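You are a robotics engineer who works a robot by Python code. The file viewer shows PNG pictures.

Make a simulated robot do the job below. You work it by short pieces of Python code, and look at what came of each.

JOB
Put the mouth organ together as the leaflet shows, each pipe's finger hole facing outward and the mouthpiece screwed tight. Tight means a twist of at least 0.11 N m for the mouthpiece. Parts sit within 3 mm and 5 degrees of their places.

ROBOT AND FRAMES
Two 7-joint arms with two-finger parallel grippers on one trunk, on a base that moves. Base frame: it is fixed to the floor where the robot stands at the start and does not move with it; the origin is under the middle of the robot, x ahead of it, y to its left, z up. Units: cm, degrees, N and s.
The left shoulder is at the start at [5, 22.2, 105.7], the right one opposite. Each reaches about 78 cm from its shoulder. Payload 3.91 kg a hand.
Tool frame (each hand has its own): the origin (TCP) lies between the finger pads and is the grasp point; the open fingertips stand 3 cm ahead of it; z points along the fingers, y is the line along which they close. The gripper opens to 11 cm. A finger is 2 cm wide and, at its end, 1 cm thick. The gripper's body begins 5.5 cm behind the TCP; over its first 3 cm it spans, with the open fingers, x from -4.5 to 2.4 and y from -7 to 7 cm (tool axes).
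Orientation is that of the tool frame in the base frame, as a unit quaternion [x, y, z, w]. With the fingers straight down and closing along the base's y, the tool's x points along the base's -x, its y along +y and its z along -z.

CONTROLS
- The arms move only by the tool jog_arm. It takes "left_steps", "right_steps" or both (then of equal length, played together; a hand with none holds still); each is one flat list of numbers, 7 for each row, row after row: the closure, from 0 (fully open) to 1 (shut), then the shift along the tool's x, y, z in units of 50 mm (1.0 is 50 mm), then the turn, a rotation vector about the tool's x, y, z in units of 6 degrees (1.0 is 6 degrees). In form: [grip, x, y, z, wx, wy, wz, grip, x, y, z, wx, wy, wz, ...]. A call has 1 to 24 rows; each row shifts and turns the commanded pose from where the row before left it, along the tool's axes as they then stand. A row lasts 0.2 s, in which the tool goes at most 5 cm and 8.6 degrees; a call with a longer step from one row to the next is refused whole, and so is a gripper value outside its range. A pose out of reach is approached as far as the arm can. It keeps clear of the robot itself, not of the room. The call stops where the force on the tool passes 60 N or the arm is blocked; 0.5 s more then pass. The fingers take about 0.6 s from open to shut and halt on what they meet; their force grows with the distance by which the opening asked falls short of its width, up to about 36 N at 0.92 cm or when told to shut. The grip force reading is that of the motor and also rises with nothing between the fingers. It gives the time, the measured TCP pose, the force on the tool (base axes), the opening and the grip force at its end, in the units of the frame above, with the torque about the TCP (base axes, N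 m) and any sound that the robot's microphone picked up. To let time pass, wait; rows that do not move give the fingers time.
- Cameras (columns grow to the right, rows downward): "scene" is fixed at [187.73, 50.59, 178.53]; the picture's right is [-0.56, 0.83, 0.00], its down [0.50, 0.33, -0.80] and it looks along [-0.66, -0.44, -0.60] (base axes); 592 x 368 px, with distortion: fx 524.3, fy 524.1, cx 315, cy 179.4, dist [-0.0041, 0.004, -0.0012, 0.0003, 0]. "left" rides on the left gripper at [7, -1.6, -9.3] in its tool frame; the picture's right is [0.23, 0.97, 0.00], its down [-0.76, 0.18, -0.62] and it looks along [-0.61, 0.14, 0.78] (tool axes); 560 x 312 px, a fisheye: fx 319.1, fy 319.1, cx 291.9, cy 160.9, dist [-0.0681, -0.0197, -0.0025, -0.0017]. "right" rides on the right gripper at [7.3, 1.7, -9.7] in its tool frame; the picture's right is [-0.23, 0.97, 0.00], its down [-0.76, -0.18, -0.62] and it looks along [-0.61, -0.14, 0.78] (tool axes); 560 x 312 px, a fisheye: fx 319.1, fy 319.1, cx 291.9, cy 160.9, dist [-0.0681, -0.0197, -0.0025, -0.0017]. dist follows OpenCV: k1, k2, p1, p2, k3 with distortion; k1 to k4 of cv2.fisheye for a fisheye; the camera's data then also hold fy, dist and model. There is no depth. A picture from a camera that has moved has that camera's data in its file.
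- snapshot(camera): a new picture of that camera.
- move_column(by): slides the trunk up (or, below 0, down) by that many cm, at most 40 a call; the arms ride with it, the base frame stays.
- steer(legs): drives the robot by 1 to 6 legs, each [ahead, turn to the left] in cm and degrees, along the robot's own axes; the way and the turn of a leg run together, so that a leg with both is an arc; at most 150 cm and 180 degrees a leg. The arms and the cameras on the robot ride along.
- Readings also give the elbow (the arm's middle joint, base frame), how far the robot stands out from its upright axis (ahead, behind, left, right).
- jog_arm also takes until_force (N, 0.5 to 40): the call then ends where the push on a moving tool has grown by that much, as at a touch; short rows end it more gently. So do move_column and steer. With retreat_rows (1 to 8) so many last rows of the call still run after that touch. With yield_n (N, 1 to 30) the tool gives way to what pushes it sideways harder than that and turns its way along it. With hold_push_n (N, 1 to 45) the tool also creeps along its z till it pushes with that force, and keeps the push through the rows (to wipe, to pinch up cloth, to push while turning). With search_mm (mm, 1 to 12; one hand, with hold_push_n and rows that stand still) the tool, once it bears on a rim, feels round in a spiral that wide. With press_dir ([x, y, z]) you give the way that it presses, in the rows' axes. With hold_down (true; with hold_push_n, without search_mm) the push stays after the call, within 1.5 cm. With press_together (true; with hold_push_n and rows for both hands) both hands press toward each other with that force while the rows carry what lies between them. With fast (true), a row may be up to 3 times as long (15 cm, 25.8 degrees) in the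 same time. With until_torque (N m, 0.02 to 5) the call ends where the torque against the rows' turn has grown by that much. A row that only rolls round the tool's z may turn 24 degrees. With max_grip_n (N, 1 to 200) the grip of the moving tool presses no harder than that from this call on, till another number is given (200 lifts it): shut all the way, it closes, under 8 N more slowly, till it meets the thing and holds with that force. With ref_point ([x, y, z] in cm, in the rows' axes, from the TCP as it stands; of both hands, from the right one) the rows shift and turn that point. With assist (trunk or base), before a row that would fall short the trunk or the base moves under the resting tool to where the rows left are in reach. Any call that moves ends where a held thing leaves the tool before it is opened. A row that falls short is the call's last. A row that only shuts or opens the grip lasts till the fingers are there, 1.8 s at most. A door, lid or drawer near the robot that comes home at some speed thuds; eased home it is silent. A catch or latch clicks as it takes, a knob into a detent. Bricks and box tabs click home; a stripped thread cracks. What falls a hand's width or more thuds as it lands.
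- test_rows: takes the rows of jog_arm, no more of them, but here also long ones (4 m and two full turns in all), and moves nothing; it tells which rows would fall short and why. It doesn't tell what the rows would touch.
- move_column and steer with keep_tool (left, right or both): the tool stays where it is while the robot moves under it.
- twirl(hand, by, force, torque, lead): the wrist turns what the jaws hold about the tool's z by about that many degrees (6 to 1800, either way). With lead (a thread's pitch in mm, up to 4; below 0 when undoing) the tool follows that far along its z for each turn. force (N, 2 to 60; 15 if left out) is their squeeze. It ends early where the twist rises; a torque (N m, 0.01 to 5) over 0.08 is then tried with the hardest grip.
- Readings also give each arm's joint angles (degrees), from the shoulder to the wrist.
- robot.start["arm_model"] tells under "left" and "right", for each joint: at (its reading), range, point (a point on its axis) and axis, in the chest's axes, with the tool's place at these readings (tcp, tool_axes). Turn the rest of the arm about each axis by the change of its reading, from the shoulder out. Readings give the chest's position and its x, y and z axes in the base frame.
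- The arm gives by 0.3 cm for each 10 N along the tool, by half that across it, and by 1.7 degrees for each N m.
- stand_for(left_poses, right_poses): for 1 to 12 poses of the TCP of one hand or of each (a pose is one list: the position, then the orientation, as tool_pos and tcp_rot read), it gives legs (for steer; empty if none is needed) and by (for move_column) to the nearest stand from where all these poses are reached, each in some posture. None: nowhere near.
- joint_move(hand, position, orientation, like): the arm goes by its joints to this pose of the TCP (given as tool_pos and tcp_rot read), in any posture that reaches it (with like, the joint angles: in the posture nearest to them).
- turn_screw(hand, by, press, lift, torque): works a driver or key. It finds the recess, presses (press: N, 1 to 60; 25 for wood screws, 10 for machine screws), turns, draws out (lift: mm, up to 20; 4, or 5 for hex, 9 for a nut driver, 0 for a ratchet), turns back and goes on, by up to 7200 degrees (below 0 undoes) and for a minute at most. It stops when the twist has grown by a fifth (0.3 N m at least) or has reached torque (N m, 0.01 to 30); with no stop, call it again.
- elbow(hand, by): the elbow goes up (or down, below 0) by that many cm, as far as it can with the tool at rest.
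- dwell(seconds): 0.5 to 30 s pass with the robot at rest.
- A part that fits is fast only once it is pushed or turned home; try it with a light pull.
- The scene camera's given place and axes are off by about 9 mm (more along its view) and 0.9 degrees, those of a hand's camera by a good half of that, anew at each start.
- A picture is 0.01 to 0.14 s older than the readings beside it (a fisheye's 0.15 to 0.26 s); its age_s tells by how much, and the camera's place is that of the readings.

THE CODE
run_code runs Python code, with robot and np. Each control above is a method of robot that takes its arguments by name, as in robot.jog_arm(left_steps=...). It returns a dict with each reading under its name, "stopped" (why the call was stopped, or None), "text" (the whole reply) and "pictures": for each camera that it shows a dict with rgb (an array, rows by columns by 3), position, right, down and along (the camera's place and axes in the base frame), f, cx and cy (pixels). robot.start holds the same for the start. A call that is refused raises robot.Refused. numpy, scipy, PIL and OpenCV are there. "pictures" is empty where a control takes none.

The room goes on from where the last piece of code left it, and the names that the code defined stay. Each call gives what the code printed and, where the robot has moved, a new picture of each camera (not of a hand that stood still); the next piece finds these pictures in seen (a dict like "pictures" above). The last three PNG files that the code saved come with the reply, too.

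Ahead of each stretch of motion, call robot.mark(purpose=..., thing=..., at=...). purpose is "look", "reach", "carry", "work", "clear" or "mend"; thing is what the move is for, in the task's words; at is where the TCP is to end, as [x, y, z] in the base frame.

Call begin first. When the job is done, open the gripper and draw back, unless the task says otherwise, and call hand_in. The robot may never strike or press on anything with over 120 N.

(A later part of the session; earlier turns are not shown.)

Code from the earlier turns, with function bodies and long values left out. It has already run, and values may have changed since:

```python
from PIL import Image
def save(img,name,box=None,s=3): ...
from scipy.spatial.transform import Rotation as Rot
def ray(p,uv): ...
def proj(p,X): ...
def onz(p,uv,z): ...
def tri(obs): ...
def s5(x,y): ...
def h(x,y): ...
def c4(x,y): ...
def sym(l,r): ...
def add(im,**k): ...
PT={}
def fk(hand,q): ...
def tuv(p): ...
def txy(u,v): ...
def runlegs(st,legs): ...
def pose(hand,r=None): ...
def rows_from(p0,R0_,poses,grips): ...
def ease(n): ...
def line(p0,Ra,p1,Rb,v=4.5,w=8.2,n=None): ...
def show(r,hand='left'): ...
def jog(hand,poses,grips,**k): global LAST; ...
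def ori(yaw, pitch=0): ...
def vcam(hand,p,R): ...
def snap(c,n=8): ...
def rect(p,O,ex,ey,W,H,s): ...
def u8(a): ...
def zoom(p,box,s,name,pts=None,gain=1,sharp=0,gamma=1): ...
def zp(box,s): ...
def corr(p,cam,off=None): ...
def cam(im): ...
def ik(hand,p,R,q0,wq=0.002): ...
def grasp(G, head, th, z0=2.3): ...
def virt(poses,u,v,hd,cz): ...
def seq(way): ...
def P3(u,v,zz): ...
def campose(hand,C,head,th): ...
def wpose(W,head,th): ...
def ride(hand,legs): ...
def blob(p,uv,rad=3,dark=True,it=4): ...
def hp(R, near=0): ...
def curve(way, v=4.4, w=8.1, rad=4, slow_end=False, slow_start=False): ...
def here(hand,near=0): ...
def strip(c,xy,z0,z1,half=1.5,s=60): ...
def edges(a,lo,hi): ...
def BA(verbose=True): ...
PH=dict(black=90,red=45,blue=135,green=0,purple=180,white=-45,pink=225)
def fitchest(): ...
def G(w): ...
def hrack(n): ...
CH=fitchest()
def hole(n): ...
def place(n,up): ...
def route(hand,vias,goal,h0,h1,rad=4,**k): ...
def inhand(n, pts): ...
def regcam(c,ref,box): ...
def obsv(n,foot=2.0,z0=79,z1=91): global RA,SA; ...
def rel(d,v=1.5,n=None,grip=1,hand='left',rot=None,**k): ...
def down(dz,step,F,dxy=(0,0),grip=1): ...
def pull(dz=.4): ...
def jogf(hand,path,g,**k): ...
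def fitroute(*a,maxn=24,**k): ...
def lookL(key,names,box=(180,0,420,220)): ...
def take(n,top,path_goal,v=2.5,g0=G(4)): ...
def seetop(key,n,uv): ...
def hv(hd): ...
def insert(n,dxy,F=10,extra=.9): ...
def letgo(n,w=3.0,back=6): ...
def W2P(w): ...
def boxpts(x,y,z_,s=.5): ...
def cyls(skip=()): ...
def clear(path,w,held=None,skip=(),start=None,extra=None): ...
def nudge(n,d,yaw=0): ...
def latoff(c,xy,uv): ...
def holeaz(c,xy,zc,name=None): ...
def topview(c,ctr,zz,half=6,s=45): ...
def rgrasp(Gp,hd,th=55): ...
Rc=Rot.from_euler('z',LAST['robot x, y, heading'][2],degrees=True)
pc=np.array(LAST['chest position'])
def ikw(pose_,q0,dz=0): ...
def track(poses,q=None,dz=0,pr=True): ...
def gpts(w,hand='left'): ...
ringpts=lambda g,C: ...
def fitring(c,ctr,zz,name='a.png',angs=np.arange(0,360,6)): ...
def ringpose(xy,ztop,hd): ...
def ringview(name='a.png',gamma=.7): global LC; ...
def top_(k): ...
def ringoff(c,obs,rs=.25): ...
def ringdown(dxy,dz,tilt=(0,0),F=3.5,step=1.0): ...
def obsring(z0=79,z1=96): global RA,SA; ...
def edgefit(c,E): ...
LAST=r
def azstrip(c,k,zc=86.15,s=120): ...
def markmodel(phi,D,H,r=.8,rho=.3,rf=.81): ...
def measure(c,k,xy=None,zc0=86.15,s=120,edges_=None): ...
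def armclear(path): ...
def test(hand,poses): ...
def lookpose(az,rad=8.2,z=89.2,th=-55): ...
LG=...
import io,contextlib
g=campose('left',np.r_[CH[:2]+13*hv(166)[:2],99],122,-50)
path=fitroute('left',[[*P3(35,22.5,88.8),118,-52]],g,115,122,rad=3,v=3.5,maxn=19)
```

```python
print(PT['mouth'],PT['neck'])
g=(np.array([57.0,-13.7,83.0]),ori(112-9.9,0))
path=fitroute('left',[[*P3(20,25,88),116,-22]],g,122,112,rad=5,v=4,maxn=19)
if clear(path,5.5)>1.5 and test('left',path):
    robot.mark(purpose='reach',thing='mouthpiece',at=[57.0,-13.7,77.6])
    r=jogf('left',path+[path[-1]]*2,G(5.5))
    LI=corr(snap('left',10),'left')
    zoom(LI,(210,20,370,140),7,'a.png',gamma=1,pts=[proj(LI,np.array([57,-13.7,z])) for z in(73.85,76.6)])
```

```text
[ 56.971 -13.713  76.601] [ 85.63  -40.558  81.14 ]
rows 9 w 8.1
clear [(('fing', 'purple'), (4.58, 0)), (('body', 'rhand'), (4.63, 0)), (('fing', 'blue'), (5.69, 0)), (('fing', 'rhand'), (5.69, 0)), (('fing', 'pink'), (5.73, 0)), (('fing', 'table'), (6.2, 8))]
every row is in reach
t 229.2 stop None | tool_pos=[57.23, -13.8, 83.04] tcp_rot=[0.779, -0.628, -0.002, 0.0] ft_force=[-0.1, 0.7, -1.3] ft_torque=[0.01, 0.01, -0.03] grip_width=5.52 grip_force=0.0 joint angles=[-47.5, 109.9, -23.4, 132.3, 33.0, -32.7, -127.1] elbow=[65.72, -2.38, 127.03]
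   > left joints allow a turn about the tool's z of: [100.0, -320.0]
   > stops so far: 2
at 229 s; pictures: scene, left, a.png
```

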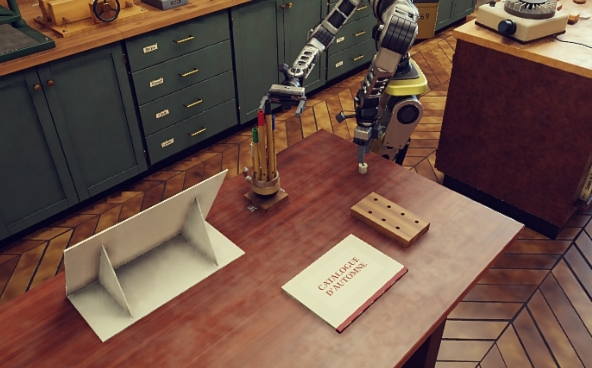

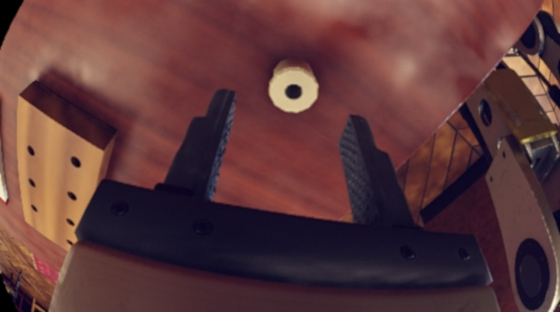

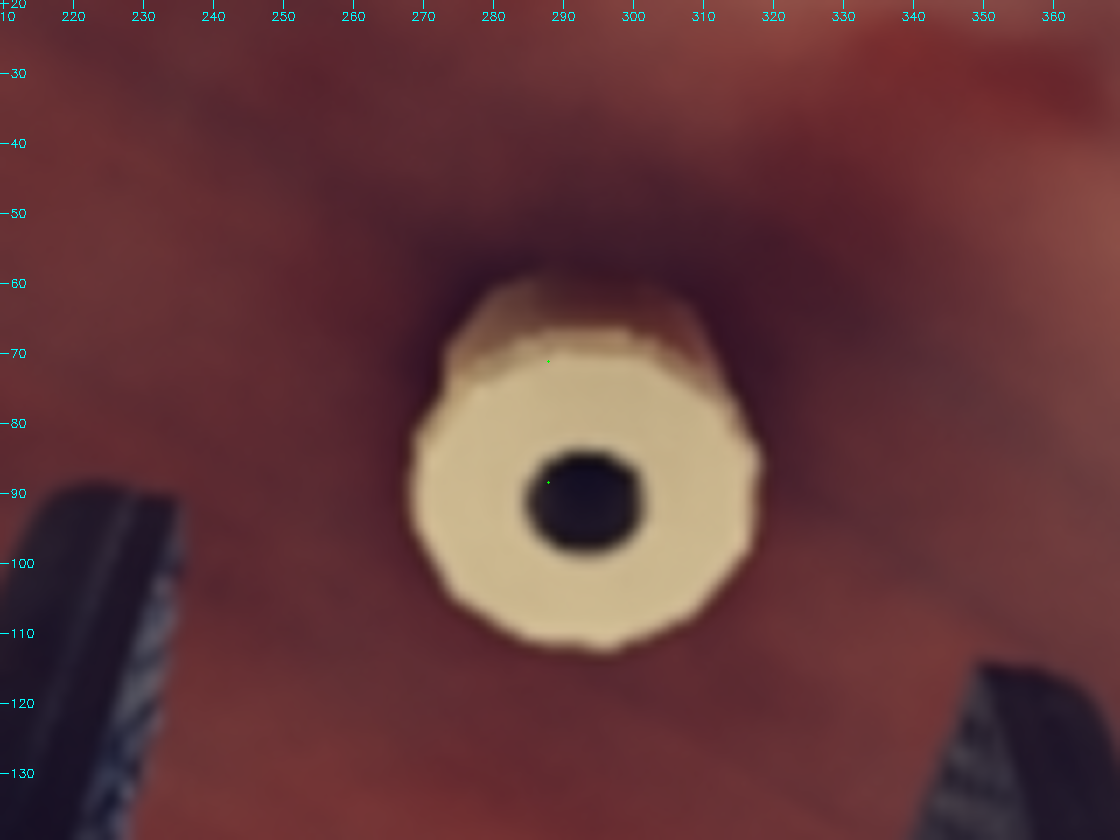

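```python
z=zp((210,20,370,140),7)
for zt in(76.4,76.6,76.8):
    print(zt,onz(LI,z(586,502),zt),np.linalg.norm(onz(LI,z(410,495),zt)-onz(LI,z(760,490),zt)),np.linalg.norm(onz(LI,z(527,502),zt)-onz(LI,z(645,502),zt)))
M=onz(LI,z(586,502),76.65)
def circ(c,r,zz,n=48): return np.array([[c[0]+r*np.cos(a),c[1]+r*np.sin(a),zz] for a in np.linspace(0,2*np.pi,n)])
pts=[proj(LI,q) for q in np.vstack([circ(M,1.38,76.65),circ(M,1.2,73.85)])]
zoom(LI,(255,45,335,120),12,'a.png',gamma=.6,pts=pts)
p,R=pose('left');print(p,hp(R,112),R.apply([0,0,1]),R.inv().apply(M-p))
RB,sh=regcam(snap('right',10),cam('R9'),(262,150,400,202))
zoom(RB,(350,100,420,170),12,'b.png',gamma=1,pts=[proj(RB,np.array([85.61,-40.61,zz])) for zz in(80.85,81.85)])
print(RB['position'])
```

```text
76.4 [ 56.583 -13.579  76.4  ] 2.995124238643073 1.0100891189635273
76.6 [ 56.627 -13.665  76.6  ] 2.9604180237309694 0.9983846395329793
76.8 [ 56.671 -13.752  76.8  ] 2.925711808818865 0.9866801601024313
[ 57.23 -13.8   83.04] (np.float64(112.15136033379773), np.float64(0.17831591072775665)) [-0.003  0.003 -1.   ] [-0.216  0.538  6.392]
[ 58.937 -44.791 103.832]
at 229 s; pictures: a.png, b.png
```

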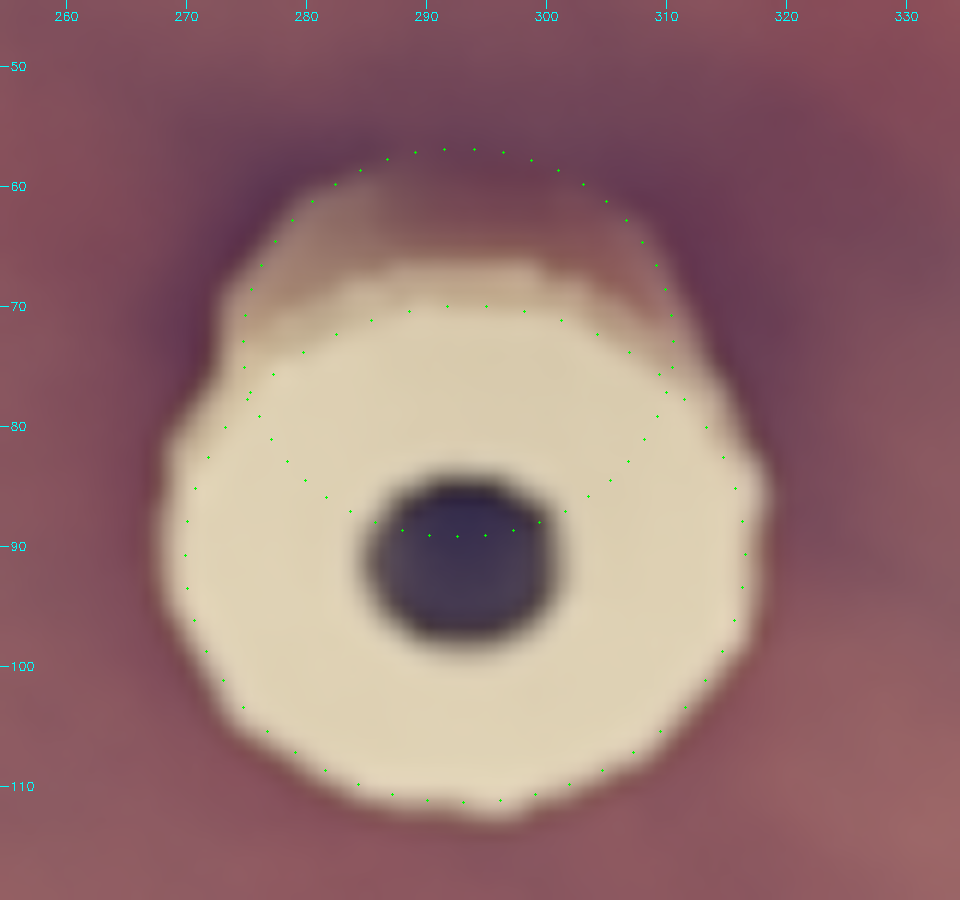

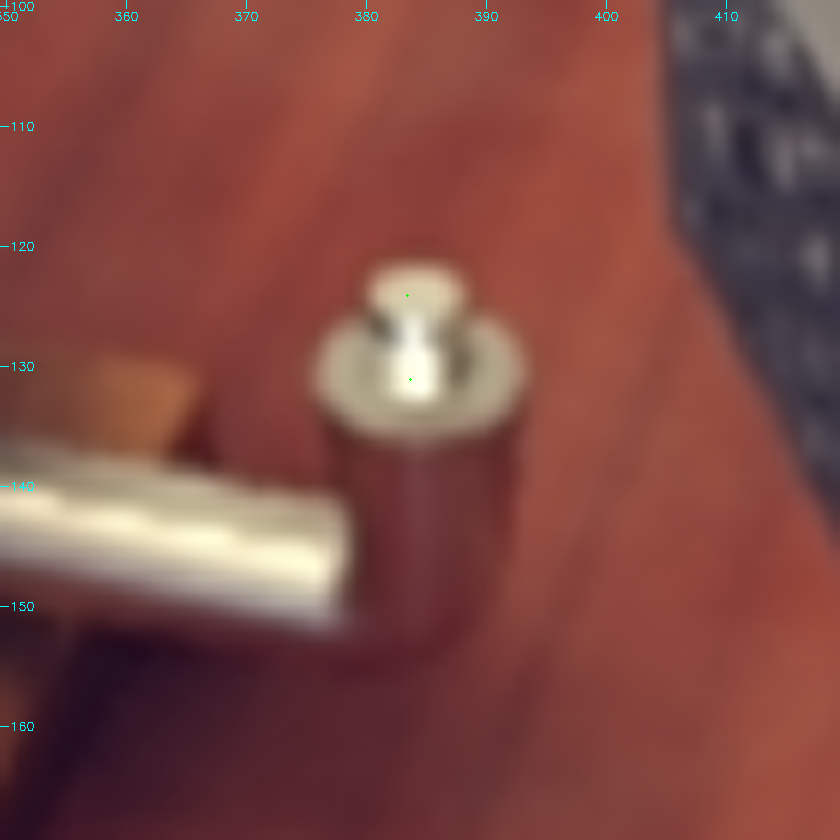

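```python
p,R=pose('left');e=np.array([56.58,-13.57,77.5]);R1=ori(112-9.9,0)
r=jog('left',line(p,R,e,R1,v=2.2)+[(e,R1)]*2,G(4.8))
LJ=corr(snap('left',10),'left')
zoom(LJ,(220,60,360,170),7,'a.png',gamma=.7,pts=[proj(LJ,np.array([56.58,-13.57,zz])) for zz in(73.85,76.4)])
def darkc(c,x,y,rad=14):
    f=c['f32'].mean(2);yy,xx=np.mgrid[:f.shape[0],:f.shape[1]]
    for _ in range(3):
        m=np.hypot(xx-x,yy-y)<rad;lo,hi=np.percentile(f[m],[5,85]);w=np.clip((hi-f)/(hi-lo)-.2,0,.6)*m;x,y=(w*xx).sum()/w.sum(),(w*yy).sum()/w.sum()
    return x,y
a=darkc(LI,293.2,91.3);b=darkc(LJ,*proj(LJ,np.array([56.58,-13.57,76.4])),rad=17);print(a,b)
```

```text
t 230.5 stop None | tool_pos=[56.4, -13.37, 77.33] tcp_rot=[0.775, -0.632, 0.002, 0.001] ft_force=[-1.0, 0.6, 1.3] ft_torque=[0.0, 0.01, 0.0] grip_width=4.82 grip_force=0.2 joint angles=[-47.4, 78.5, -14.0, 123.1, 38.2, -48.6, -158.0] elbow=[58.72, 7.16, 116.62]
   > left joints allow a turn about the tool's z of: [20.0, -240.0]
   > stops so far: 2
(np.float64(293.1771832554242), np.float64(91.26785997048496)) (np.float64(284.1375840329887), np.float64(141.39924728144206))
at 231 s; pictures: scene, left, a.png
```

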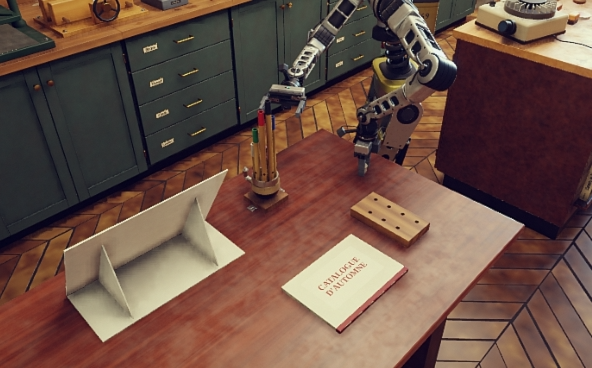

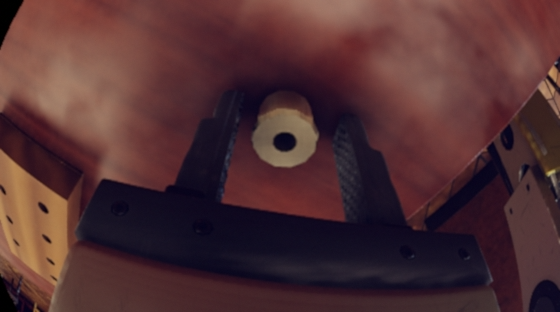

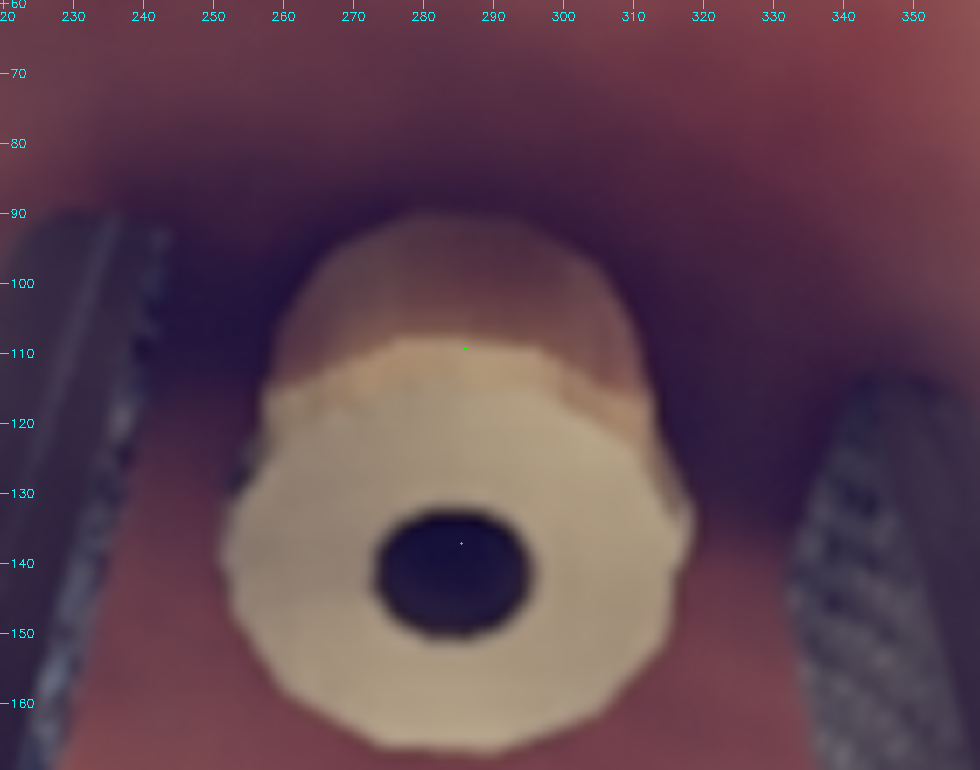

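```python
X,res=tri([(LI,a),(LJ,b)]);p,R=pose('left');print(X,res,R.inv().apply(X-p))
z=zp((220,60,360,170),7)
for zt in(76.2,76.4,76.6):
    M=onz(LJ,b,zt);print(zt,M,R.inv().apply(M-p),np.linalg.norm(onz(LJ,z(222,560),zt)-onz(LJ,z(680,570),zt)),[round(np.linalg.norm((onz(LJ,z(*q),73.85)-M)[:2]),2) for q in[(450,211),(330,252),(590,255),(275,340),(635,330)]])
```

```text
[ 56.85 -14.08  77.56] [array([-0.1, -0. ]), array([0.1, 0. ])] [ 0.787 -0.298 -0.226]
76.2 [ 56.49 -13.21  76.2 ] [-0.144 -0.119  1.13 ] 2.9607895278930965 [np.float64(1.47), np.float64(1.46), np.float64(1.47), np.float64(1.39), np.float64(1.39)]
76.4 [ 56.543 -13.338  76.4  ] [-0.007 -0.146  0.93 ] 2.910789869512014 [np.float64(1.33), np.float64(1.35), np.float64(1.37), np.float64(1.35), np.float64(1.34)]
76.6 [ 56.596 -13.465  76.6  ] [ 0.13  -0.172  0.731] 2.8607902111309316 [np.float64(1.2), np.float64(1.25), np.float64(1.27), np.float64(1.33), np.float64(1.31)]
at 231 s; pictures: none, as the robot has not moved
```

```python
p,R=pose('left');e=p+R.apply([0,-.22,0])+[0,0,.1]
r=jog('left',[(e,R)]*6,1,max_grip_n=25)
LK=corr(snap('left',10),'left');b2=darkc(LK,288,141,rad=17);print(b2)
p,R=pose('left');PG=p.copy();print(R.inv().apply(onz(LK,b2,76.4)-p),R.apply([0,0,1]))
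zoom(LK,(220,60,360,170),7,'a.png',gamma=.7)
NK=np.array([85.61,-40.66])
mp=np.vstack([circ((0,0),1.5,zz,12) for zz in(1,2,3,3.6)])
g=(np.r_[NK+[-.27,.05],87.3],ori(105-9.9,0))
path=fitroute('left',[[*P3(11.5,29,83.5),112,0],[*P3(33,21,86),110,0],[*P3(37,12,86),105,0]],g,112,105,rad=4,v=4,maxn=22)
clear(path,3,extra=mp);test('left',path)
for hd in(50,55,60,65,70,110,115,120,125,130):
    gg=(np.r_[NK,84.4],ori(hd-9.9,0));print(hd,end=' ');clear([gg],3.8,start=gg)
```

```text
t 232.2 stop None | tool_pos=[56.74, -13.43, 77.52] tcp_rot=[0.775, -0.632, 0.002, 0.001] ft_force=[-0.7, 0.4, 0.0] ft_torque=[-0.03, -0.01, 0.03] grip_width=2.49 grip_force=21.6 joint angles=[-47.2, 80.9, -15.0, 123.3, 38.6, -47.1, -156.5] elbow=[59.68, 6.78, 117.13]
   > left joints allow a turn about the tool's z of: [20.0, -260.0]
   > stops so far: 2
(np.float64(289.4743985389653), np.float64(139.93439418373273))
[-0.068  0.119  1.12 ] [ 0.002 -0.004 -1.   ]
rows 14 w 8.1
clear [(('body', 'blue'), (0.0, 9)), (('body', 'purple'), (0.0, 9)), (('body', 'pink'), (0.0, 9)), (('back', 'blue'), (0.0, 9)), (('back', 'purple'), (0.0, 9)), (('body', 'white'), (0.0, 11))]
left hand would fall short: row 7, 8, 9, 10, 11, 12, 13, 14 (row 7: joint 7 at its end (1 is at the shoulder); short by 2.9 cm and 0.0 degrees; another posture of the arm reaches the last pose; with assist the robot looks for a place from which the rows are in reach)
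50 clear [(('body', 'pink'), (0.0, 0)), (('back', 'purple'), (0.4, 0)), (('body', 'purple'), (0.54, 0)), (('back', 'pink'), (1.06, 0)), (('back', 'white'), (1.24, 0)), (('body', 'white'), (1.54, 0))]
55 clear [(('body', 'pink'), (0.0, 0)), (('back', 'purple'), (0.49, 0)), (('body', 'purple'), (0.76, 0)), (('back', 'pink'), (1.06, 0)), (('back', 'white'), (1.48, 0)), (('body', 'white'), (1.78, 0))]
60 clear [(('body', 'pink'), (0.0, 0)), (('back', 'purple'), (0.98, 0)), (('back', 'pink'), (1.06, 0)), (('body', 'purple'), (1.28, 0)), (('back', 'white'), (1.68, 0)), (('body', 'white'), (1.98, 0))]
65 clear [(('body', 'pink'), (0.44, 0)), (('back', 'pink'), (1.07, 0)), (('back', 'purple'), (1.57, 0)), (('back', 'white'), (1.83, 0)), (('body', 'purple'), (1.87, 0)), (('body', 'white'), (2.13, 0))]
70 clear [(('body', 'pink'), (0.84, 0)), (('back', 'pink'), (1.19, 0)), (('back', 'white'), (1.91, 0)), (('back', 'purple'), (2.03, 0)), (('body', 'white'), (2.21, 0)), (('body', 'purple'), (2.41, 0))]
110 clear [(('back', 'white'), (0.59, 0)), (('body', 'white'), (0.89, 0)), (('back', 'green'), (2.06, 0)), (('back', 'pink'), (2.18, 0)), (('body', 'pink'), (2.21, 0)), (('body', 'green'), (2.47, 0))]
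115 clear [(('back', 'white'), (0.19, 0)), (('body', 'white'), (0.49, 0)), (('back', 'green'), (1.63, 0)), (('body', 'green'), (1.93, 0)), (('back', 'pink'), (2.12, 0)), (('body', 'pink'), (2.14, 0))]
120 clear [(('back', 'white'), (0.0, 0)), (('body', 'white'), (0.05, 0)), (('back', 'green'), (1.05, 0)), (('body', 'green'), (1.35, 0)), (('body', 'pink'), (1.99, 0)), (('back', 'pink'), (2.0, 0))]
125 clear [(('body', 'white'), (0.0, 0)), (('back', 'white'), (0.0, 0)), (('back', 'green'), (0.53, 0)), (('body', 'green'), (0.81, 0)), (('body', 'pink'), (1.8, 0)), (('back', 'pink'), (1.84, 0))]
130 clear [(('body', 'white'), (0.0, 0)), (('back', 'white'), (0.0, 0)), (('back', 'green'), (0.38, 0)), (('body', 'green'), (0.54, 0)), (('body', 'pink'), (1.56, 0)), (('back', 'pink'), (1.65, 0))]
at 232 s; pictures: scene, left, a.png
```

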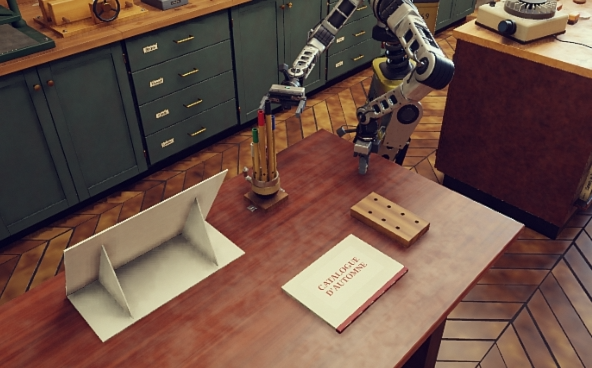

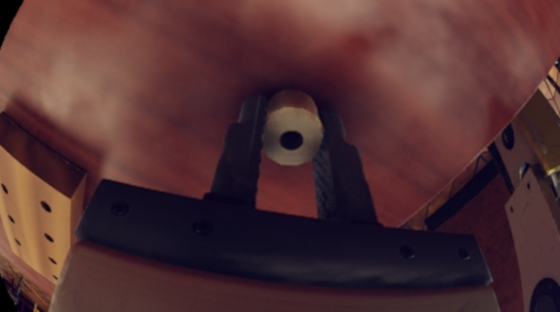

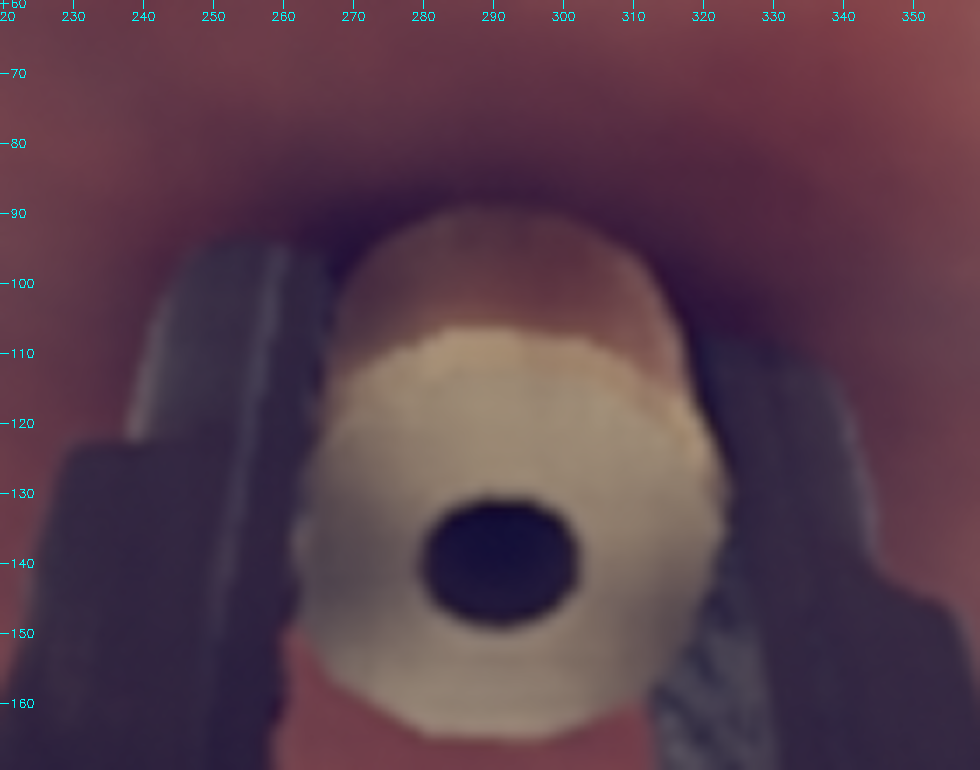

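```python
for hd in(65,110):
  gg=(np.r_[NK,84.4],ori(hd-9.9,0))
  for q0 in([82,62,-60,40,-104,70,-50],[50,50,-30,40,-130,60,-20],[20,50,0,40,-150,60,0],[20,50,0,40,30,-60,-160],[20,40,30,40,0,-60,-160],[60,50,-90,40,90,-60,-160]):
    q,e=ikw(gg,q0);print(hd,q.round(),np.round(e,2),(pc+Rc.apply(fk('left',q)[2]))[3].round())
p,R=pose('left');pr,Rr=pose('right');print(hp(Rr,180),tuv(pr[:2]),Rr.as_matrix().round(2))
for hd in(112,150,190):
    g=(P3(22,25,88),ori(hd-9.9,0));
    for q0 in([-47,80,-15,123,38,-47,-156],[-47,80,-15,123,-140,47,20],[60,80,-100,100,-100,47,-20]):
        q,e=ikw(g,q0);print(hd,q.round(),np.round(e,2),(pc+Rc.apply(fk('left',q)[2]))[3].round())
```

```text
65 [  63.   36.  -68.   35. -107.   75.  -77.] 0.04 [ 66. -21. 111.]
65 [  54.   30.  -34.   35. -135.   83.  -82.] 0.04 [ 64. -22. 108.]
65 [  51.   23.   -7.   36. -160.   88.  -89.] 0.08 [ 62. -24. 106.]
65 [  93.   44. -147.   85.   55.  -29. -172.] 15.26 [ 68. -19. 122.]
65 [  93.   44. -147.   85.   55.  -29. -172.] 15.26 [ 68. -19. 122.]
65 [  93.   44. -147.   85.   55.  -29. -172.] 15.26 [ 68. -19. 122.]
110 [  63.   36.  -68.   35. -107.   75.  -32.] 0.04 [ 66. -21. 111.]
110 [  54.   30.  -34.   35. -135.   83.  -37.] 0.03 [ 64. -22. 108.]
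110 [  51.   23.   -7.   36. -160.   88.  -44.] 0.08 [ 62. -24. 106.]
110 [  86.   46. -123.   71.   86.  -52. -172.] 8.19 [ 68. -18. 119.]
110 [  85.   47. -122.   71.   86.  -53. -172.] 8.2 [ 68. -17. 119.]
110 [  88.   45. -127.   71.   89.  -50. -172.] 8.16 [ 68. -18. 120.]
(np.float64(210.94102838886025), np.float64(-85.17351612625666)) [25.708  5.086] [[ 0.08  0.36  0.93]
 [ 0.03 -0.93  0.36]
 [ 1.    0.   -0.08]]
112 [ -27.  104.  -16.  121.   77.  -46. -169.] 0.08 [ 64.   1. 127.]
112 [ -27.  104.  -16.  121. -103.   46.   11.] 0.08 [ 64.   1. 127.]
112 [  63.   93.  -97.  121. -108.   60.    6.] 0.01 [ 62.   5. 122.]
150 [ -27.  104.  -16.  121.   77.  -46. -131.] 0.08 [ 64.   1. 127.]
150 [ -41.   75.   16.  121. -114.   75.   38.] 0.09 [ 59.   7. 115.]
150 [  63.   93.  -97.  121. -108.   60.   44.] 0.01 [ 62.   5. 122.]
190 [ -41.   75.   16.  121.   66.  -75. -102.] 0.09 [ 59.   7. 115.]
190 [ -41.   75.   16.  121. -114.   75.   78.] 0.09 [ 59.   7. 115.]
190 [  63.   93.  -97.  121. -108.   60.   84.] 0.01 [ 62.   5. 122.]
at 232 s; pictures: none, as the robot has not moved
```

```python
p,R=pose('left');pr,Rr=pose('right')
er=pr-Rr.apply([0,0,6])+[0,0,-9];print(er,tuv(er[:2]))
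test('right',line(pr,Rr,er,Rr,v=3))
qa,_=ikw((P3(13,28,88),ori(112-9.9,0)),LAST['left_joint angles']);print(qa)
for uv_ in((22,22),(27,18)):
  gb=(P3(*uv_,89),ori(100-9.9,0))
  for q0 in([-27,100,-16,115,-103,46,0],[63,80,-90,105,-108,60,-10]):
    qb,e_=ikw(gb,q0);print(qb.round(),e_)
    pts=[]
    for s in np.linspace(0,1,9):
        t,Rm,_=fk('left',qa+(qb-qa)*s);t=pc+Rc.apply(t);pts.append([*tuv(t[:2]).round(),t[2].round()])
    print(np.array(pts).T)
print(robot.stand_for(left_poses=[[*(NK+[-.27,.05]),84.3,*ori(hd-9.9,0).as_quat()] for hd in(65,112)]+[[*(NK+[-.27,.05]),87,*ori(100,0).as_quat()]])['text'])
```

```text
[ 61.219 -41.854  86.355] [20.579  2.014]
every row is in reach
[ -30.163  117.622  -33.045  138.081   45.955  -30.895 -134.49 ]
[ -38.  106.   -2.  122. -102.   49.    3.] 0.08896513258089302
[[13. 15. 16. 15. 13. 13. 14. 17. 22.]
 [28. 22. 17. 14. 13. 14. 17. 19. 22.]
 [88. 88. 90. 91. 92. 92. 90. 89. 89.]]
[  61.   89.  -92.  122. -108.   65.   -2.] 0.009058173423521576
[[13. 16. 17. 16. 14. 13. 13. 16. 22.]
 [28. 23. 19. 16. 15. 16. 17. 20. 22.]
 [88. 89. 92. 93. 94. 93. 91. 89. 89.]]
[-53. 125.   7. 110. -82.  36.  -4.] 0.07237281909712323
[[13. 17. 19. 20. 20. 20. 21. 23. 27.]
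 [28. 24. 20. 17. 15. 15. 15. 17. 18.]
 [88. 88. 89. 90. 90. 90. 90. 89. 89.]]
[  64.   79.  -89.  110. -104.   69.   -6.] 0.0014029399262162144
[[13. 17. 19. 19. 17. 16. 17. 21. 27.]
 [28. 23. 18. 15. 13. 13. 14. 16. 18.]
 [88. 89. 91. 93. 93. 92. 90. 89. 89.]]
legs: [[0.0, -30.0]]
by: -20.0
at 232 s; pictures: scene
```

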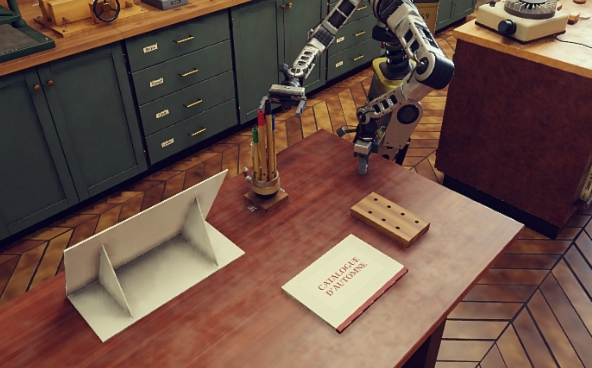

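```python
for zz in(86,84.2,83.5):
    test('left',[(np.r_[NK+[-.27,.05],zz],ori(90-9.9,0))])
# own path through the straight-wrist posture
gb=(P3(29,24,92),ori(100-9.9,0))
for vias in ([[*P3(12,29,83),112,0],[*P3(18,27,90),112,-40],[*P3(24,25,92),130,-55],[*P3(28,24,92),140,-45]],
             [[*P3(12,29,83),112,0],[*P3(18,27,90),100,-50],[*P3(24,25,92),130,-70],[*P3(28,24,92),160,-45]],
             [[*P3(12,29,83),112,0],[*P3(18,27,90),150,-40],[*P3(24,25,92),130,-70],[*P3(28,24,92),90,-45]]):
    path=fitroute('left',vias,gb,112,100,rad=4,v=4,maxn=23)
    test('left',path+[(np.r_[NK,88],ori(60,0))])
```

```text
left hand would fall short: row 1 (row 1: joint 3, 7 at its end (1 is at the shoulder); short by 24.4 cm and 13.0 degrees; another posture of the arm reaches the last pose; with assist the robot looks for a place from which the rows are in reach)
left hand would fall short: row 1 (row 1: joint 3, 7 at its end (1 is at the shoulder); short by 23.9 cm and 13.0 degrees; another posture of the arm reaches the last pose; with assist the robot looks for a place from which the rows are in reach)
left hand would fall short: row 1 (row 1: joint 3, 7 at its end (1 is at the shoulder); short by 23.7 cm and 13.0 degrees; another posture of the arm reaches the last pose; with assist the robot looks for a place from which the rows are in reach)
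rows 20 w 8.1
left hand would fall short: row 21 (row 21: joint 1, 2 at its end (1 is at the shoulder); short by 8.4 cm and 11.0 degrees; another posture of the arm reaches the last pose; with assist the robot looks for a place from which the rows are in reach)
rows 23 w 10
left hand would fall short: row 13, 14, 15 (row 13: joint 2, 3 at its end (1 is at the shoulder); short by 1.0 cm and 10.0 degrees; another posture of the arm reaches the last pose; with assist the robot looks for a place from which the rows are in reach)
rows 23 w 9
left hand would fall short: row 23, 24 (row 23: joint 2, 5 at its end (1 is at the shoulder); short by 0.2 cm and 6.0 degrees; another posture of the arm reaches the last pose; with assist the robot looks for a place from which the rows are in reach)
at 232 s; pictures: scene
```

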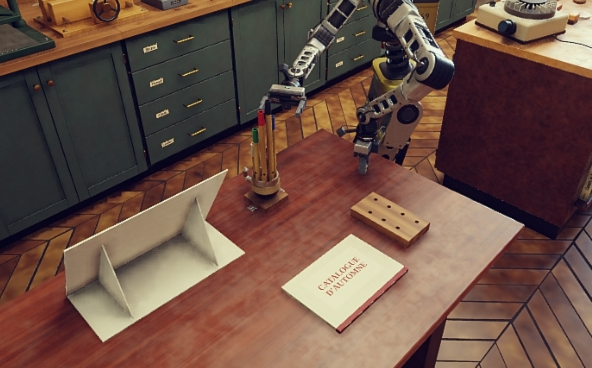

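```python
p,R=pose('left');pr,Rr=pose('right')
ga=(P3(15,30,87),ori(110-9.9,0))
lp=fitroute('left',[[p[0],p[1],82,111.6,0]],ga,112,110,rad=3,v=2.6,maxn=20)
rp=line(pr,Rr,er,Rr,n=len(lp))
robot.mark(purpose='carry',thing='mouthpiece',at=[85.4,-40.6,85.0])
kw=dict(left_steps=rows_from(p,R,lp,1),right_steps=rows_from(pr,Rr,rp,0))
t=robot.test_rows(**kw)['text'];print(t)
if t.startswith('every'):
    LAST=robot.jog_arm(**kw);show(LAST,'left');show(LAST,'right')
    qa=np.array(LAST['left_joint angles']);gb=(P3(26,23,88),ori(100-9.9,0));qb,e_=ikw(gb,[63,75,-85,105,-108,65,-10]);print(qb,e_)
    pth=[]
    for s in np.linspace(0,1,15):
        t,Rm,_=fk('left',qa+(qb-qa)*s);pth.append((pc+Rc.apply(t),Rc*Rot.from_matrix(Rm)))
    cl=clear(pth,3,extra=mp)
    if cl>4 and LAST['left_grip_width']>2.3:
        LAST=robot.joint_move(hand='left',position=[float(x) for x in gb[0]],orientation=[float(x) for x in gb[1].as_quat()],like=[float(x) for x in qb]);show(LAST,'left')
```

```text
rows 6 w 8.1
every row is in reach
t 233.9 stop None | tool_pos=[60.51, -13.23, 87.09] tcp_rot=[0.769, -0.639, 0.0, 0.002] ft_force=[0.4, -0.4, 0.9] ft_torque=[0.03, 0.0, 0.01] grip_width=2.49 grip_force=21.5 joint angles=[-36.0, 122.6, -34.2, 132.6, 41.4, -20.6, -131.5] elbow=[64.95, -5.55, 133.61]
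   > left joints allow a turn about the tool's z of: [130.0, -340.0]
   > right joints allow a turn about the tool's z of: [360.0, -10.0]
   > stops so far: 2
t 233.9 stop None | tool_pos=[61.26, -41.93, 86.39] tcp_rot=[0.724, 0.136, 0.666, -0.122] ft_force=[0.2, -0.8, 0.2] ft_torque=[0.02, 0.0, -0.02] grip_width=11.01 grip_force=0.1 joint angles=[21.9, -5.8, -55.5, 61.5, -60.0, 20.6, -108.0] elbow=[15.59, -48.83, 95.65]
   > left joints allow a turn about the tool's z of: [130.0, -340.0]
   > right joints allow a turn about the tool's z of: [360.0, -10.0]
   > stops so far: 2
[  59.006   87.067  -88.846  112.69  -103.98    63.378  -10.67 ] 0.012110835305479654
clear [(('fing', 'rhand'), (8.09, 8)), (('extra', 'rhand'), (8.23, 7)), (('back', 'blue'), (8.56, 14)), (('back', 'purple'), (8.6, 14)), (('body', 'blue'), (8.85, 14)), (('body', 'purple'), (8.99, 14))]
Traceback (most recent call last):
  File "code114", line 16, in <module>
    LAST=robot.joint_move(hand='left',position=[float(x) for x in gb[0]],orientation=[float(x) for x in gb[1].as_quat()],like=[float(x) for x in qb]);show(LAST,'left')
Refused: it found no way there; nothing moved
at 234 s; pictures: scene, right, left
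```

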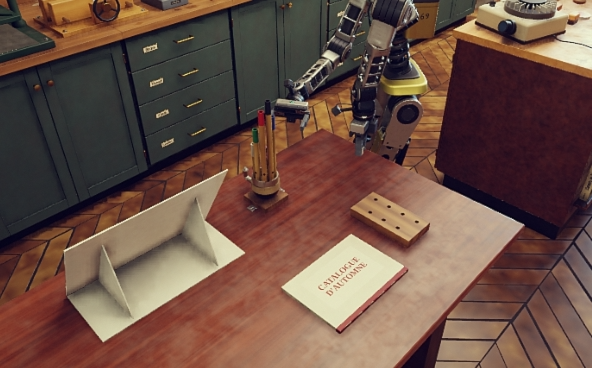

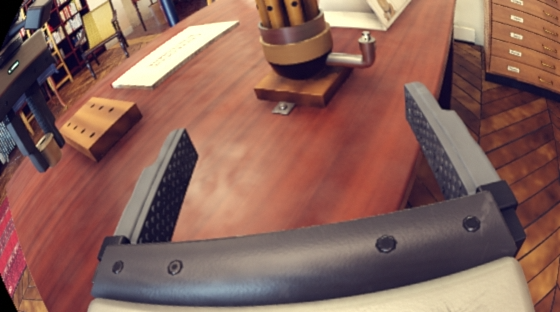

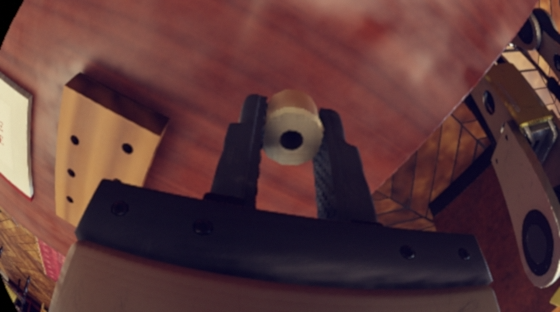

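```python
done=False
for uvz,q0 in(((26,23,88),[45,55,-55,110,-130,80,0]),((28,25,89),[50,65,-70,105,-120,75,-5]),((28,25,89),[20,55,-35,105,-135,85,5]),((27,30,90),[50,70,-70,105,-120,75,-5]),((27,30,90),[0,65,-20,105,-130,80,5])):
    gb=(P3(*uvz),ori(100-9.9,0));qb,e_=ikw(gb,q0);print(uvz,qb.round(),e_)
    pth=[]
    for s in np.linspace(0,1,15):
        t,Rm,_=fk('left',qa+(qb-qa)*s);pth.append((pc+Rc.apply(t),Rc*Rot.from_matrix(Rm)))
    print(np.array([[*tuv(t[:2]),t[2]] for t,_ in pth[::2]]).round().T)
    if clear(pth,3,extra=mp)>4:
        try:
            LAST=robot.joint_move(hand='left',position=[float(x) for x in gb[0]],orientation=[float(x) for x in gb[1].as_quat()],like=[float(x) for x in qb]);show(LAST,'left');done=True;break
        except robot.Refused as ex: print(ex)
```

```text
(26, 23, 88) [  35.   87.  -64.  113. -105.   65.  -11.] 0.03740002504413827
[[15. 18. 18. 17. 16. 17. 20. 26.]
 [30. 25. 20. 18. 18. 20. 21. 23.]
 [87. 88. 90. 91. 91. 90. 88. 88.]]
clear [(('fing', 'rhand'), (7.02, 7)), (('extra', 'rhand'), (7.38, 6)), (('back', 'blue'), (8.54, 14)), (('back', 'purple'), (8.58, 14)), (('body', 'blue'), (8.83, 14)), (('body', 'purple'), (8.97, 14))]
it found no way there; nothing moved
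(28, 25, 89) [  46.   89.  -74.  109. -100.   64.  -17.] 0.0246631094433459
[[15. 18. 20. 19. 19. 19. 22. 28.]
 [30. 25. 21. 20. 20. 21. 23. 25.]
 [87. 88. 90. 92. 92. 90. 89. 89.]]
clear [(('back', 'blue'), (7.58, 14)), (('cam', 'purple'), (7.99, 14)), (('body', 'blue'), (8.01, 14)), (('extra', 'rhand'), (8.03, 7)), (('back', 'purple'), (8.27, 14)), (('fing', 'rhand'), (8.35, 8))]
it found no way there; nothing moved
(28, 25, 89) [  13.   89.  -41.  109. -101.   65.  -17.] 0.053382965585752784
[[15. 18. 19. 18. 18. 19. 23. 28.]
 [30. 24. 20. 18. 18. 20. 22. 25.]
 [87. 88. 90. 91. 91. 90. 89. 89.]]
clear [(('fing', 'rhand'), (6.18, 7)), (('extra', 'rhand'), (6.39, 6)), (('back', 'blue'), (7.56, 14)), (('cam', 'purple'), (7.97, 14)), (('body', 'blue'), (7.99, 14)), (('back', 'purple'), (8.24, 14))]
it found no way there; nothing moved
(27, 30, 90) [ 45.  99. -77. 112. -96.  59. -24.] 0.029495774374349557
[[15. 19. 20. 20. 20. 20. 23. 27.]
 [30. 26. 23. 22. 22. 24. 27. 30.]
 [87. 89. 91. 92. 92. 91. 90. 90.]]
clear [(('extra', 'table'), (9.49, 0)), (('cam', 'blue'), (9.63, 14)), (('extra', 'rhand'), (10.08, 6)), (('fing', 'table'), (10.09, 0)), (('cam', 'purple'), (10.22, 14)), (('fing', 'rhand'), (10.23, 6))]
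it found no way there; nothing moved
(27, 30, 90) [ -1. 105. -39. 112. -90.  48. -23.] 0.07560660262469848
[[15. 18. 19. 19. 20. 21. 23. 27.]
 [30. 26. 22. 21. 21. 23. 26. 30.]
 [87. 88. 89. 90. 91. 90. 90. 90.]]
clear [(('extra', 'rhand'), (8.91, 7)), (('fing', 'rhand'), (9.25, 6)), (('extra', 'table'), (9.49, 0)), (('cam', 'blue'), (9.6, 14)), (('fing', 'table'), (10.09, 0)), (('cam', 'purple'), (10.17, 14))]
it found no way there; nothing moved
at 234 s; pictures: scene
```

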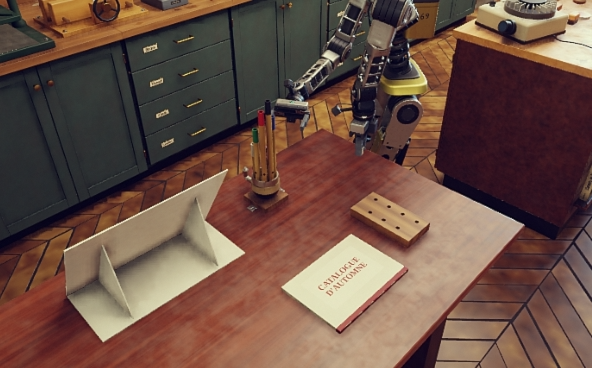

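```python
cands=[]
for uvz,q0,n in(((26,19,87),[-40,115,-10,115,-95,38,0],14),((26,19,87),[-20,85,-10,115,-105,65,0],14),((26,19,87),[0,65,-10,115,-115,80,0],16),((24,21,86),[-30,80,0,118,-110,65,0],16),((24,21,86),[-40,110,-10,118,-100,40,0],12)):
    gb=(P3(*uvz),ori(100-9.9,0));qb,e_=ikw(gb,q0);print(uvz,qb.round(),e_)
    pth=[]
    for s in np.linspace(0,1,n+1):
        t,Rm,_=fk('left',qa+(qb-qa)*s);pth.append((pc+Rc.apply(t),Rc*Rot.from_matrix(Rm)))
    p,R=pose('left');d0=p-pth[0][0];pth=[(t+d0*(1-i/n),Rm) for i,(t,Rm) in enumerate(pth)][1:]
    print('d0',d0,'tilt',[round(np.degrees(np.arccos(-Rm.apply([0,0,1])[2]))) for _,Rm in pth]);clear(pth,3,extra=mp)
    test('left',pth+[(gb[0],ori(100-9.9-150,0))])
    test('left',pth+[(P3(33,9,87),ori(85,0)),(np.r_[NK,87],ori(85,0)),(np.r_[NK,84],ori(55,0))]);cands.append(pth)
```

```text
(26, 19, 87) [-55. 128.   4. 110. -85.  30.  -1.] 0.04016795676769048
d0 [-0.007 -0.021  0.19 ] tilt [6, 10, 14, 18, 20, 22, 22, 22, 20, 18, 14, 10, 6, 0]
clear [(('extra', 'rhand'), (6.59, 8)), (('fing', 'rhand'), (7.11, 8)), (('back', 'purple'), (7.41, 13)), (('body', 'purple'), (7.58, 13)), (('back', 'blue'), (8.28, 13)), (('body', 'blue'), (8.31, 13))]
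every row is in reach
left hand would fall short: row 15, 16, 17 (row 15: joint 1, 2 at its end (1 is at the shoulder); short by 2.0 cm and 1.0 degrees; another posture of the arm reaches the last pose; with assist the robot looks for a place from which the rows are in reach)
(26, 19, 87) [   1.   64.  -16.  110. -119.   86.  -14.] 0.05989830487450799
d0 [-0.007 -0.021  0.19 ] tilt [13, 25, 35, 43, 48, 51, 51, 48, 44, 37, 29, 20, 10, 0]
clear [(('fing', 'rhand'), (3.62, 4)), (('extra', 'rhand'), (4.8, 4)), (('back', 'purple'), (7.43, 13)), (('body', 'purple'), (7.6, 13)), (('body', 'rhand'), (7.81, 8)), (('back', 'blue'), (8.29, 13))]
every row is in reach
every row is in reach
(26, 19, 87) [  -0.   62.  -13.  110. -121.   89.  -16.] 0.005782528925960928
d0 [-0.007 -0.021  0.19 ] tilt [12, 23, 32, 40, 46, 50, 52, 52, 50, 46, 40, 33, 25, 17, 9, 0]
clear [(('fing', 'rhand'), (3.55, 5)), (('extra', 'rhand'), (4.69, 4)), (('back', 'purple'), (7.4, 15)), (('body', 'purple'), (7.57, 15)), (('body', 'rhand'), (7.58, 10)), (('back', 'blue'), (8.27, 15))]
every row is in reach
every row is in reach
(24, 21, 86) [ -11.   65.   -8.  114. -120.   83.  -14.] 0.06304368450861772
d0 [-0.007 -0.021  0.19 ] tilt [11, 22, 31, 38, 44, 49, 51, 51, 49, 45, 40, 33, 26, 18, 9, 0]
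clear [(('fing', 'rhand'), (3.95, 5)), (('extra', 'rhand'), (5.07, 6)), (('body', 'rhand'), (7.22, 10)), (('extra', 'table'), (8.51, 14)), (('fing', 'table'), (8.94, 14)), (('back', 'purple'), (9.75, 15))]
every row is in reach
every row is in reach
(24, 21, 86) [-55. 121.   3. 114. -96.  33.   5.] 0.045913726009862724
d0 [-0.007 -0.021  0.19 ] tilt [7, 13, 18, 22, 24, 25, 24, 22, 18, 13, 7, 0]
clear [(('extra', 'rhand'), (7.62, 5)), (('fing', 'rhand'), (7.78, 6)), (('extra', 'table'), (8.55, 10)), (('fing', 'table'), (8.98, 10)), (('back', 'purple'), (9.73, 11)), (('body', 'purple'), (9.99, 11))]
every row is in reach
left hand would fall short: row 13, 14, 15 (row 13: joint 1, 2 at its end (1 is at the shoulder); short by 2.0 cm and 1.0 degrees; another posture of the arm reaches the last pose; with assist the robot looks for a place from which the rows are in reach)
at 234 s; pictures: scene
```

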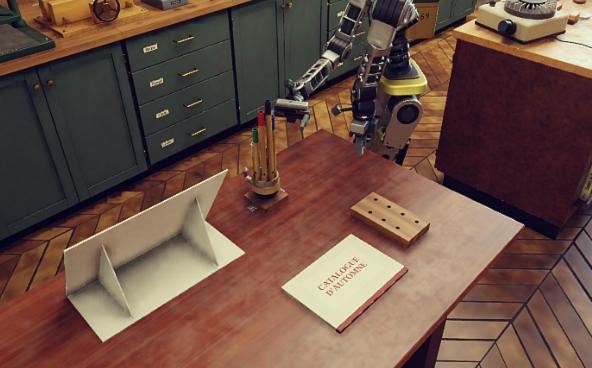

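```python
gb=(P3(26,20,87),ori(100-9.9,0));qb,e_=ikw(gb,[-20,85,-10,115,-105,65,0]);print(qb.round())
n=20;pth=[];ss=np.linspace(0,1,n+1);ss=ss-.5*np.sin(2*np.pi*ss)/(2*np.pi)
for s in ss:
    t,Rm,_=fk('left',qa+(qb-qa)*s);pth.append((pc+Rc.apply(t),Rc*Rot.from_matrix(Rm)))
p,R=pose('left');d0=p-pth[0][0]
pth=[(t+d0*(1-s)+1.5*np.sin(np.pi*s)*np.r_[hv(90)[:2],0],Rm) for s,(t,Rm) in zip(ss,pth)][1:]
rows=np.array(rows_from(p,R,pth,1)).reshape(-1,7);print((np.linalg.norm(rows[:,4:],axis=1)*6).round(1))
if clear(pth,3,extra=mp)>3.5 and test('left',pth+[(P3(33,9,87),ori(85,0)),(np.r_[NK,87],ori(85,0)),(np.r_[NK,84],ori(55,0))]):
    r=jogf('left',pth,1)
```

```text
[  -2.   67.  -15.  111. -118.   84.  -15.]
[4.5 4.9 5.5 6.3 7.  7.5 7.5 7.1 6.4 5.6 5.4 5.9 6.6 7.1 7.1 6.8 6.2 5.5 5.  4.7]
clear [(('fing', 'rhand'), (4.75, 8)), (('extra', 'rhand'), (5.82, 7)), (('back', 'purple'), (7.57, 19)), (('body', 'purple'), (7.81, 19)), (('back', 'blue'), (8.21, 19)), (('body', 'blue'), (8.31, 19))]
every row is in reach
t 238.4 stop None | tool_pos=[69.43, -25.21, 86.86] tcp_rot=[-0.705, 0.709, 0.001, 0.002] ft_force=[0.3, 0.7, 0.6] ft_torque=[-0.01, -0.02, -0.01] grip_width=2.49 grip_force=21.5 joint angles=[-57.1, 146.6, -11.0, 110.6, -50.8, 10.3, -24.0] elbow=[65.66, -20.27, 134.07]
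   > left joints allow a turn about the tool's z of: [170.0, -200.0]
   > stops so far: 2
at 238 s; pictures: scene, left
```

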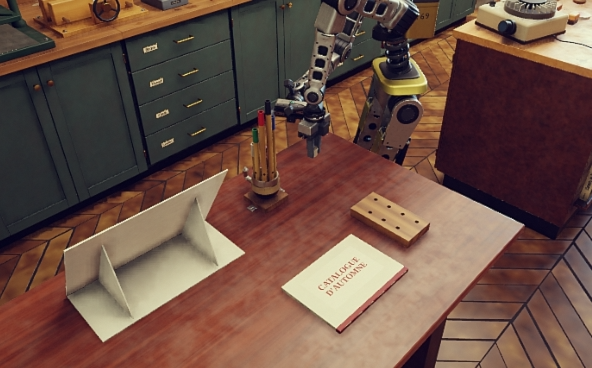

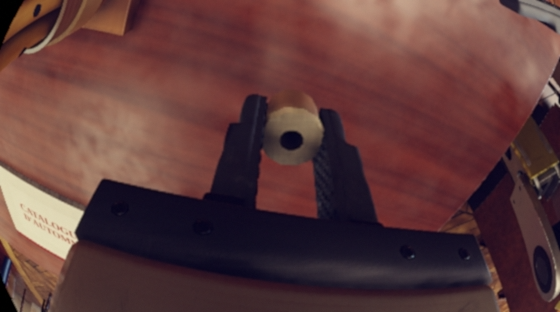

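```python
g=(np.r_[NK+[-.27,.05]-1.0*hv(90)[:2],88.0],ori(100-9.9,0))
path=fitroute('left',[[*P3(31,14,87.5),98,0],[*P3(35,7,88),98,0]],g,100,100,rad=4,v=3.5,maxn=20)
clear(path,3,extra=mp);test('left',path+[(np.r_[NK,84],ori(100,0)),(np.r_[NK,84],ori(55,0))])
```

```text
rows 9 w 8.1
clear [(('back', 'purple'), (1.26, 4)), (('body', 'purple'), (1.39, 4)), (('body', 'pink'), (1.65, 5)), (('body', 'white'), (1.68, 6)), (('back', 'white'), (2.16, 6)), (('back', 'blue'), (3.04, 4))]
left hand would fall short: row 5, 6, 7, 8, 9, 10, 11 (row 5: joint 1, 2 at its end (1 is at the shoulder); short by 1.2 cm and 0.0 degrees; another posture of the arm reaches the last pose; with assist the robot looks for a place from which the rows are in reach)
at 238 s; pictures: scene
```

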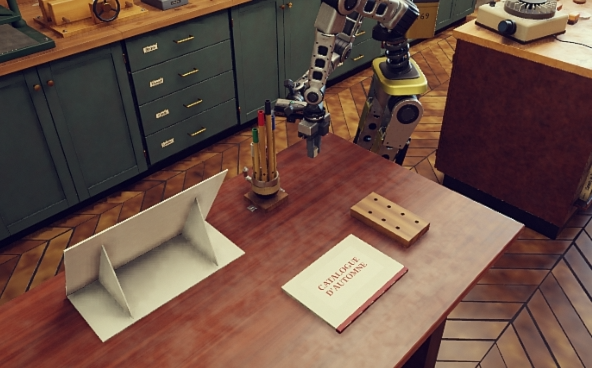

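```python
LAST=robot.elbow(hand='left',by=-19);show(LAST,'left')
path=fitroute('left',[[*P3(30.5,13,87.5),100,0],[*P3(34.5,6,88),100,0]],g,100,100,rad=4,v=3.5,maxn=20)
clear(path,3,extra=mp);armclear(path);test('left',path+[(np.r_[NK,84],ori(100,0)),(np.r_[NK,84],ori(55,0))])
```

```text
t 240.3 stop None | tool_pos=[69.41, -25.22, 86.88] tcp_rot=[-0.705, 0.709, 0.001, 0.002] ft_force=[-0.3, -0.7, -0.8] ft_torque=[-0.02, 0.04, -0.01] grip_width=2.49 grip_force=21.9 joint angles=[-65.4, 107.2, 26.4, 110.8, -98.5, 50.5, -3.0] elbow=[66.51, -3.47, 124.44]
   > left hand out of reach, approached as far as the arm can: row 1
   > stops so far: 2
rows 10 w 8.1
clear [(('body', 'white'), (2.01, 7)), (('body', 'pink'), (2.21, 6)), (('back', 'purple'), (2.25, 5)), (('back', 'white'), (2.39, 7)), (('body', 'purple'), (2.43, 5)), (('back', 'green'), (3.64, 8))]
forearm axis to pipes 10.0 [-66. 147.  10.  73. -34.  39. -41.]
left hand would fall short: row 6, 7, 8, 9, 10, 11, 12 (row 6: joint 1, 2 at its end (1 is at the shoulder); short by 3.0 cm and 0.0 degrees; another posture of the arm reaches the last pose; with assist the robot looks for a place from which the rows are in reach)
at 240 s; pictures: scene
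```

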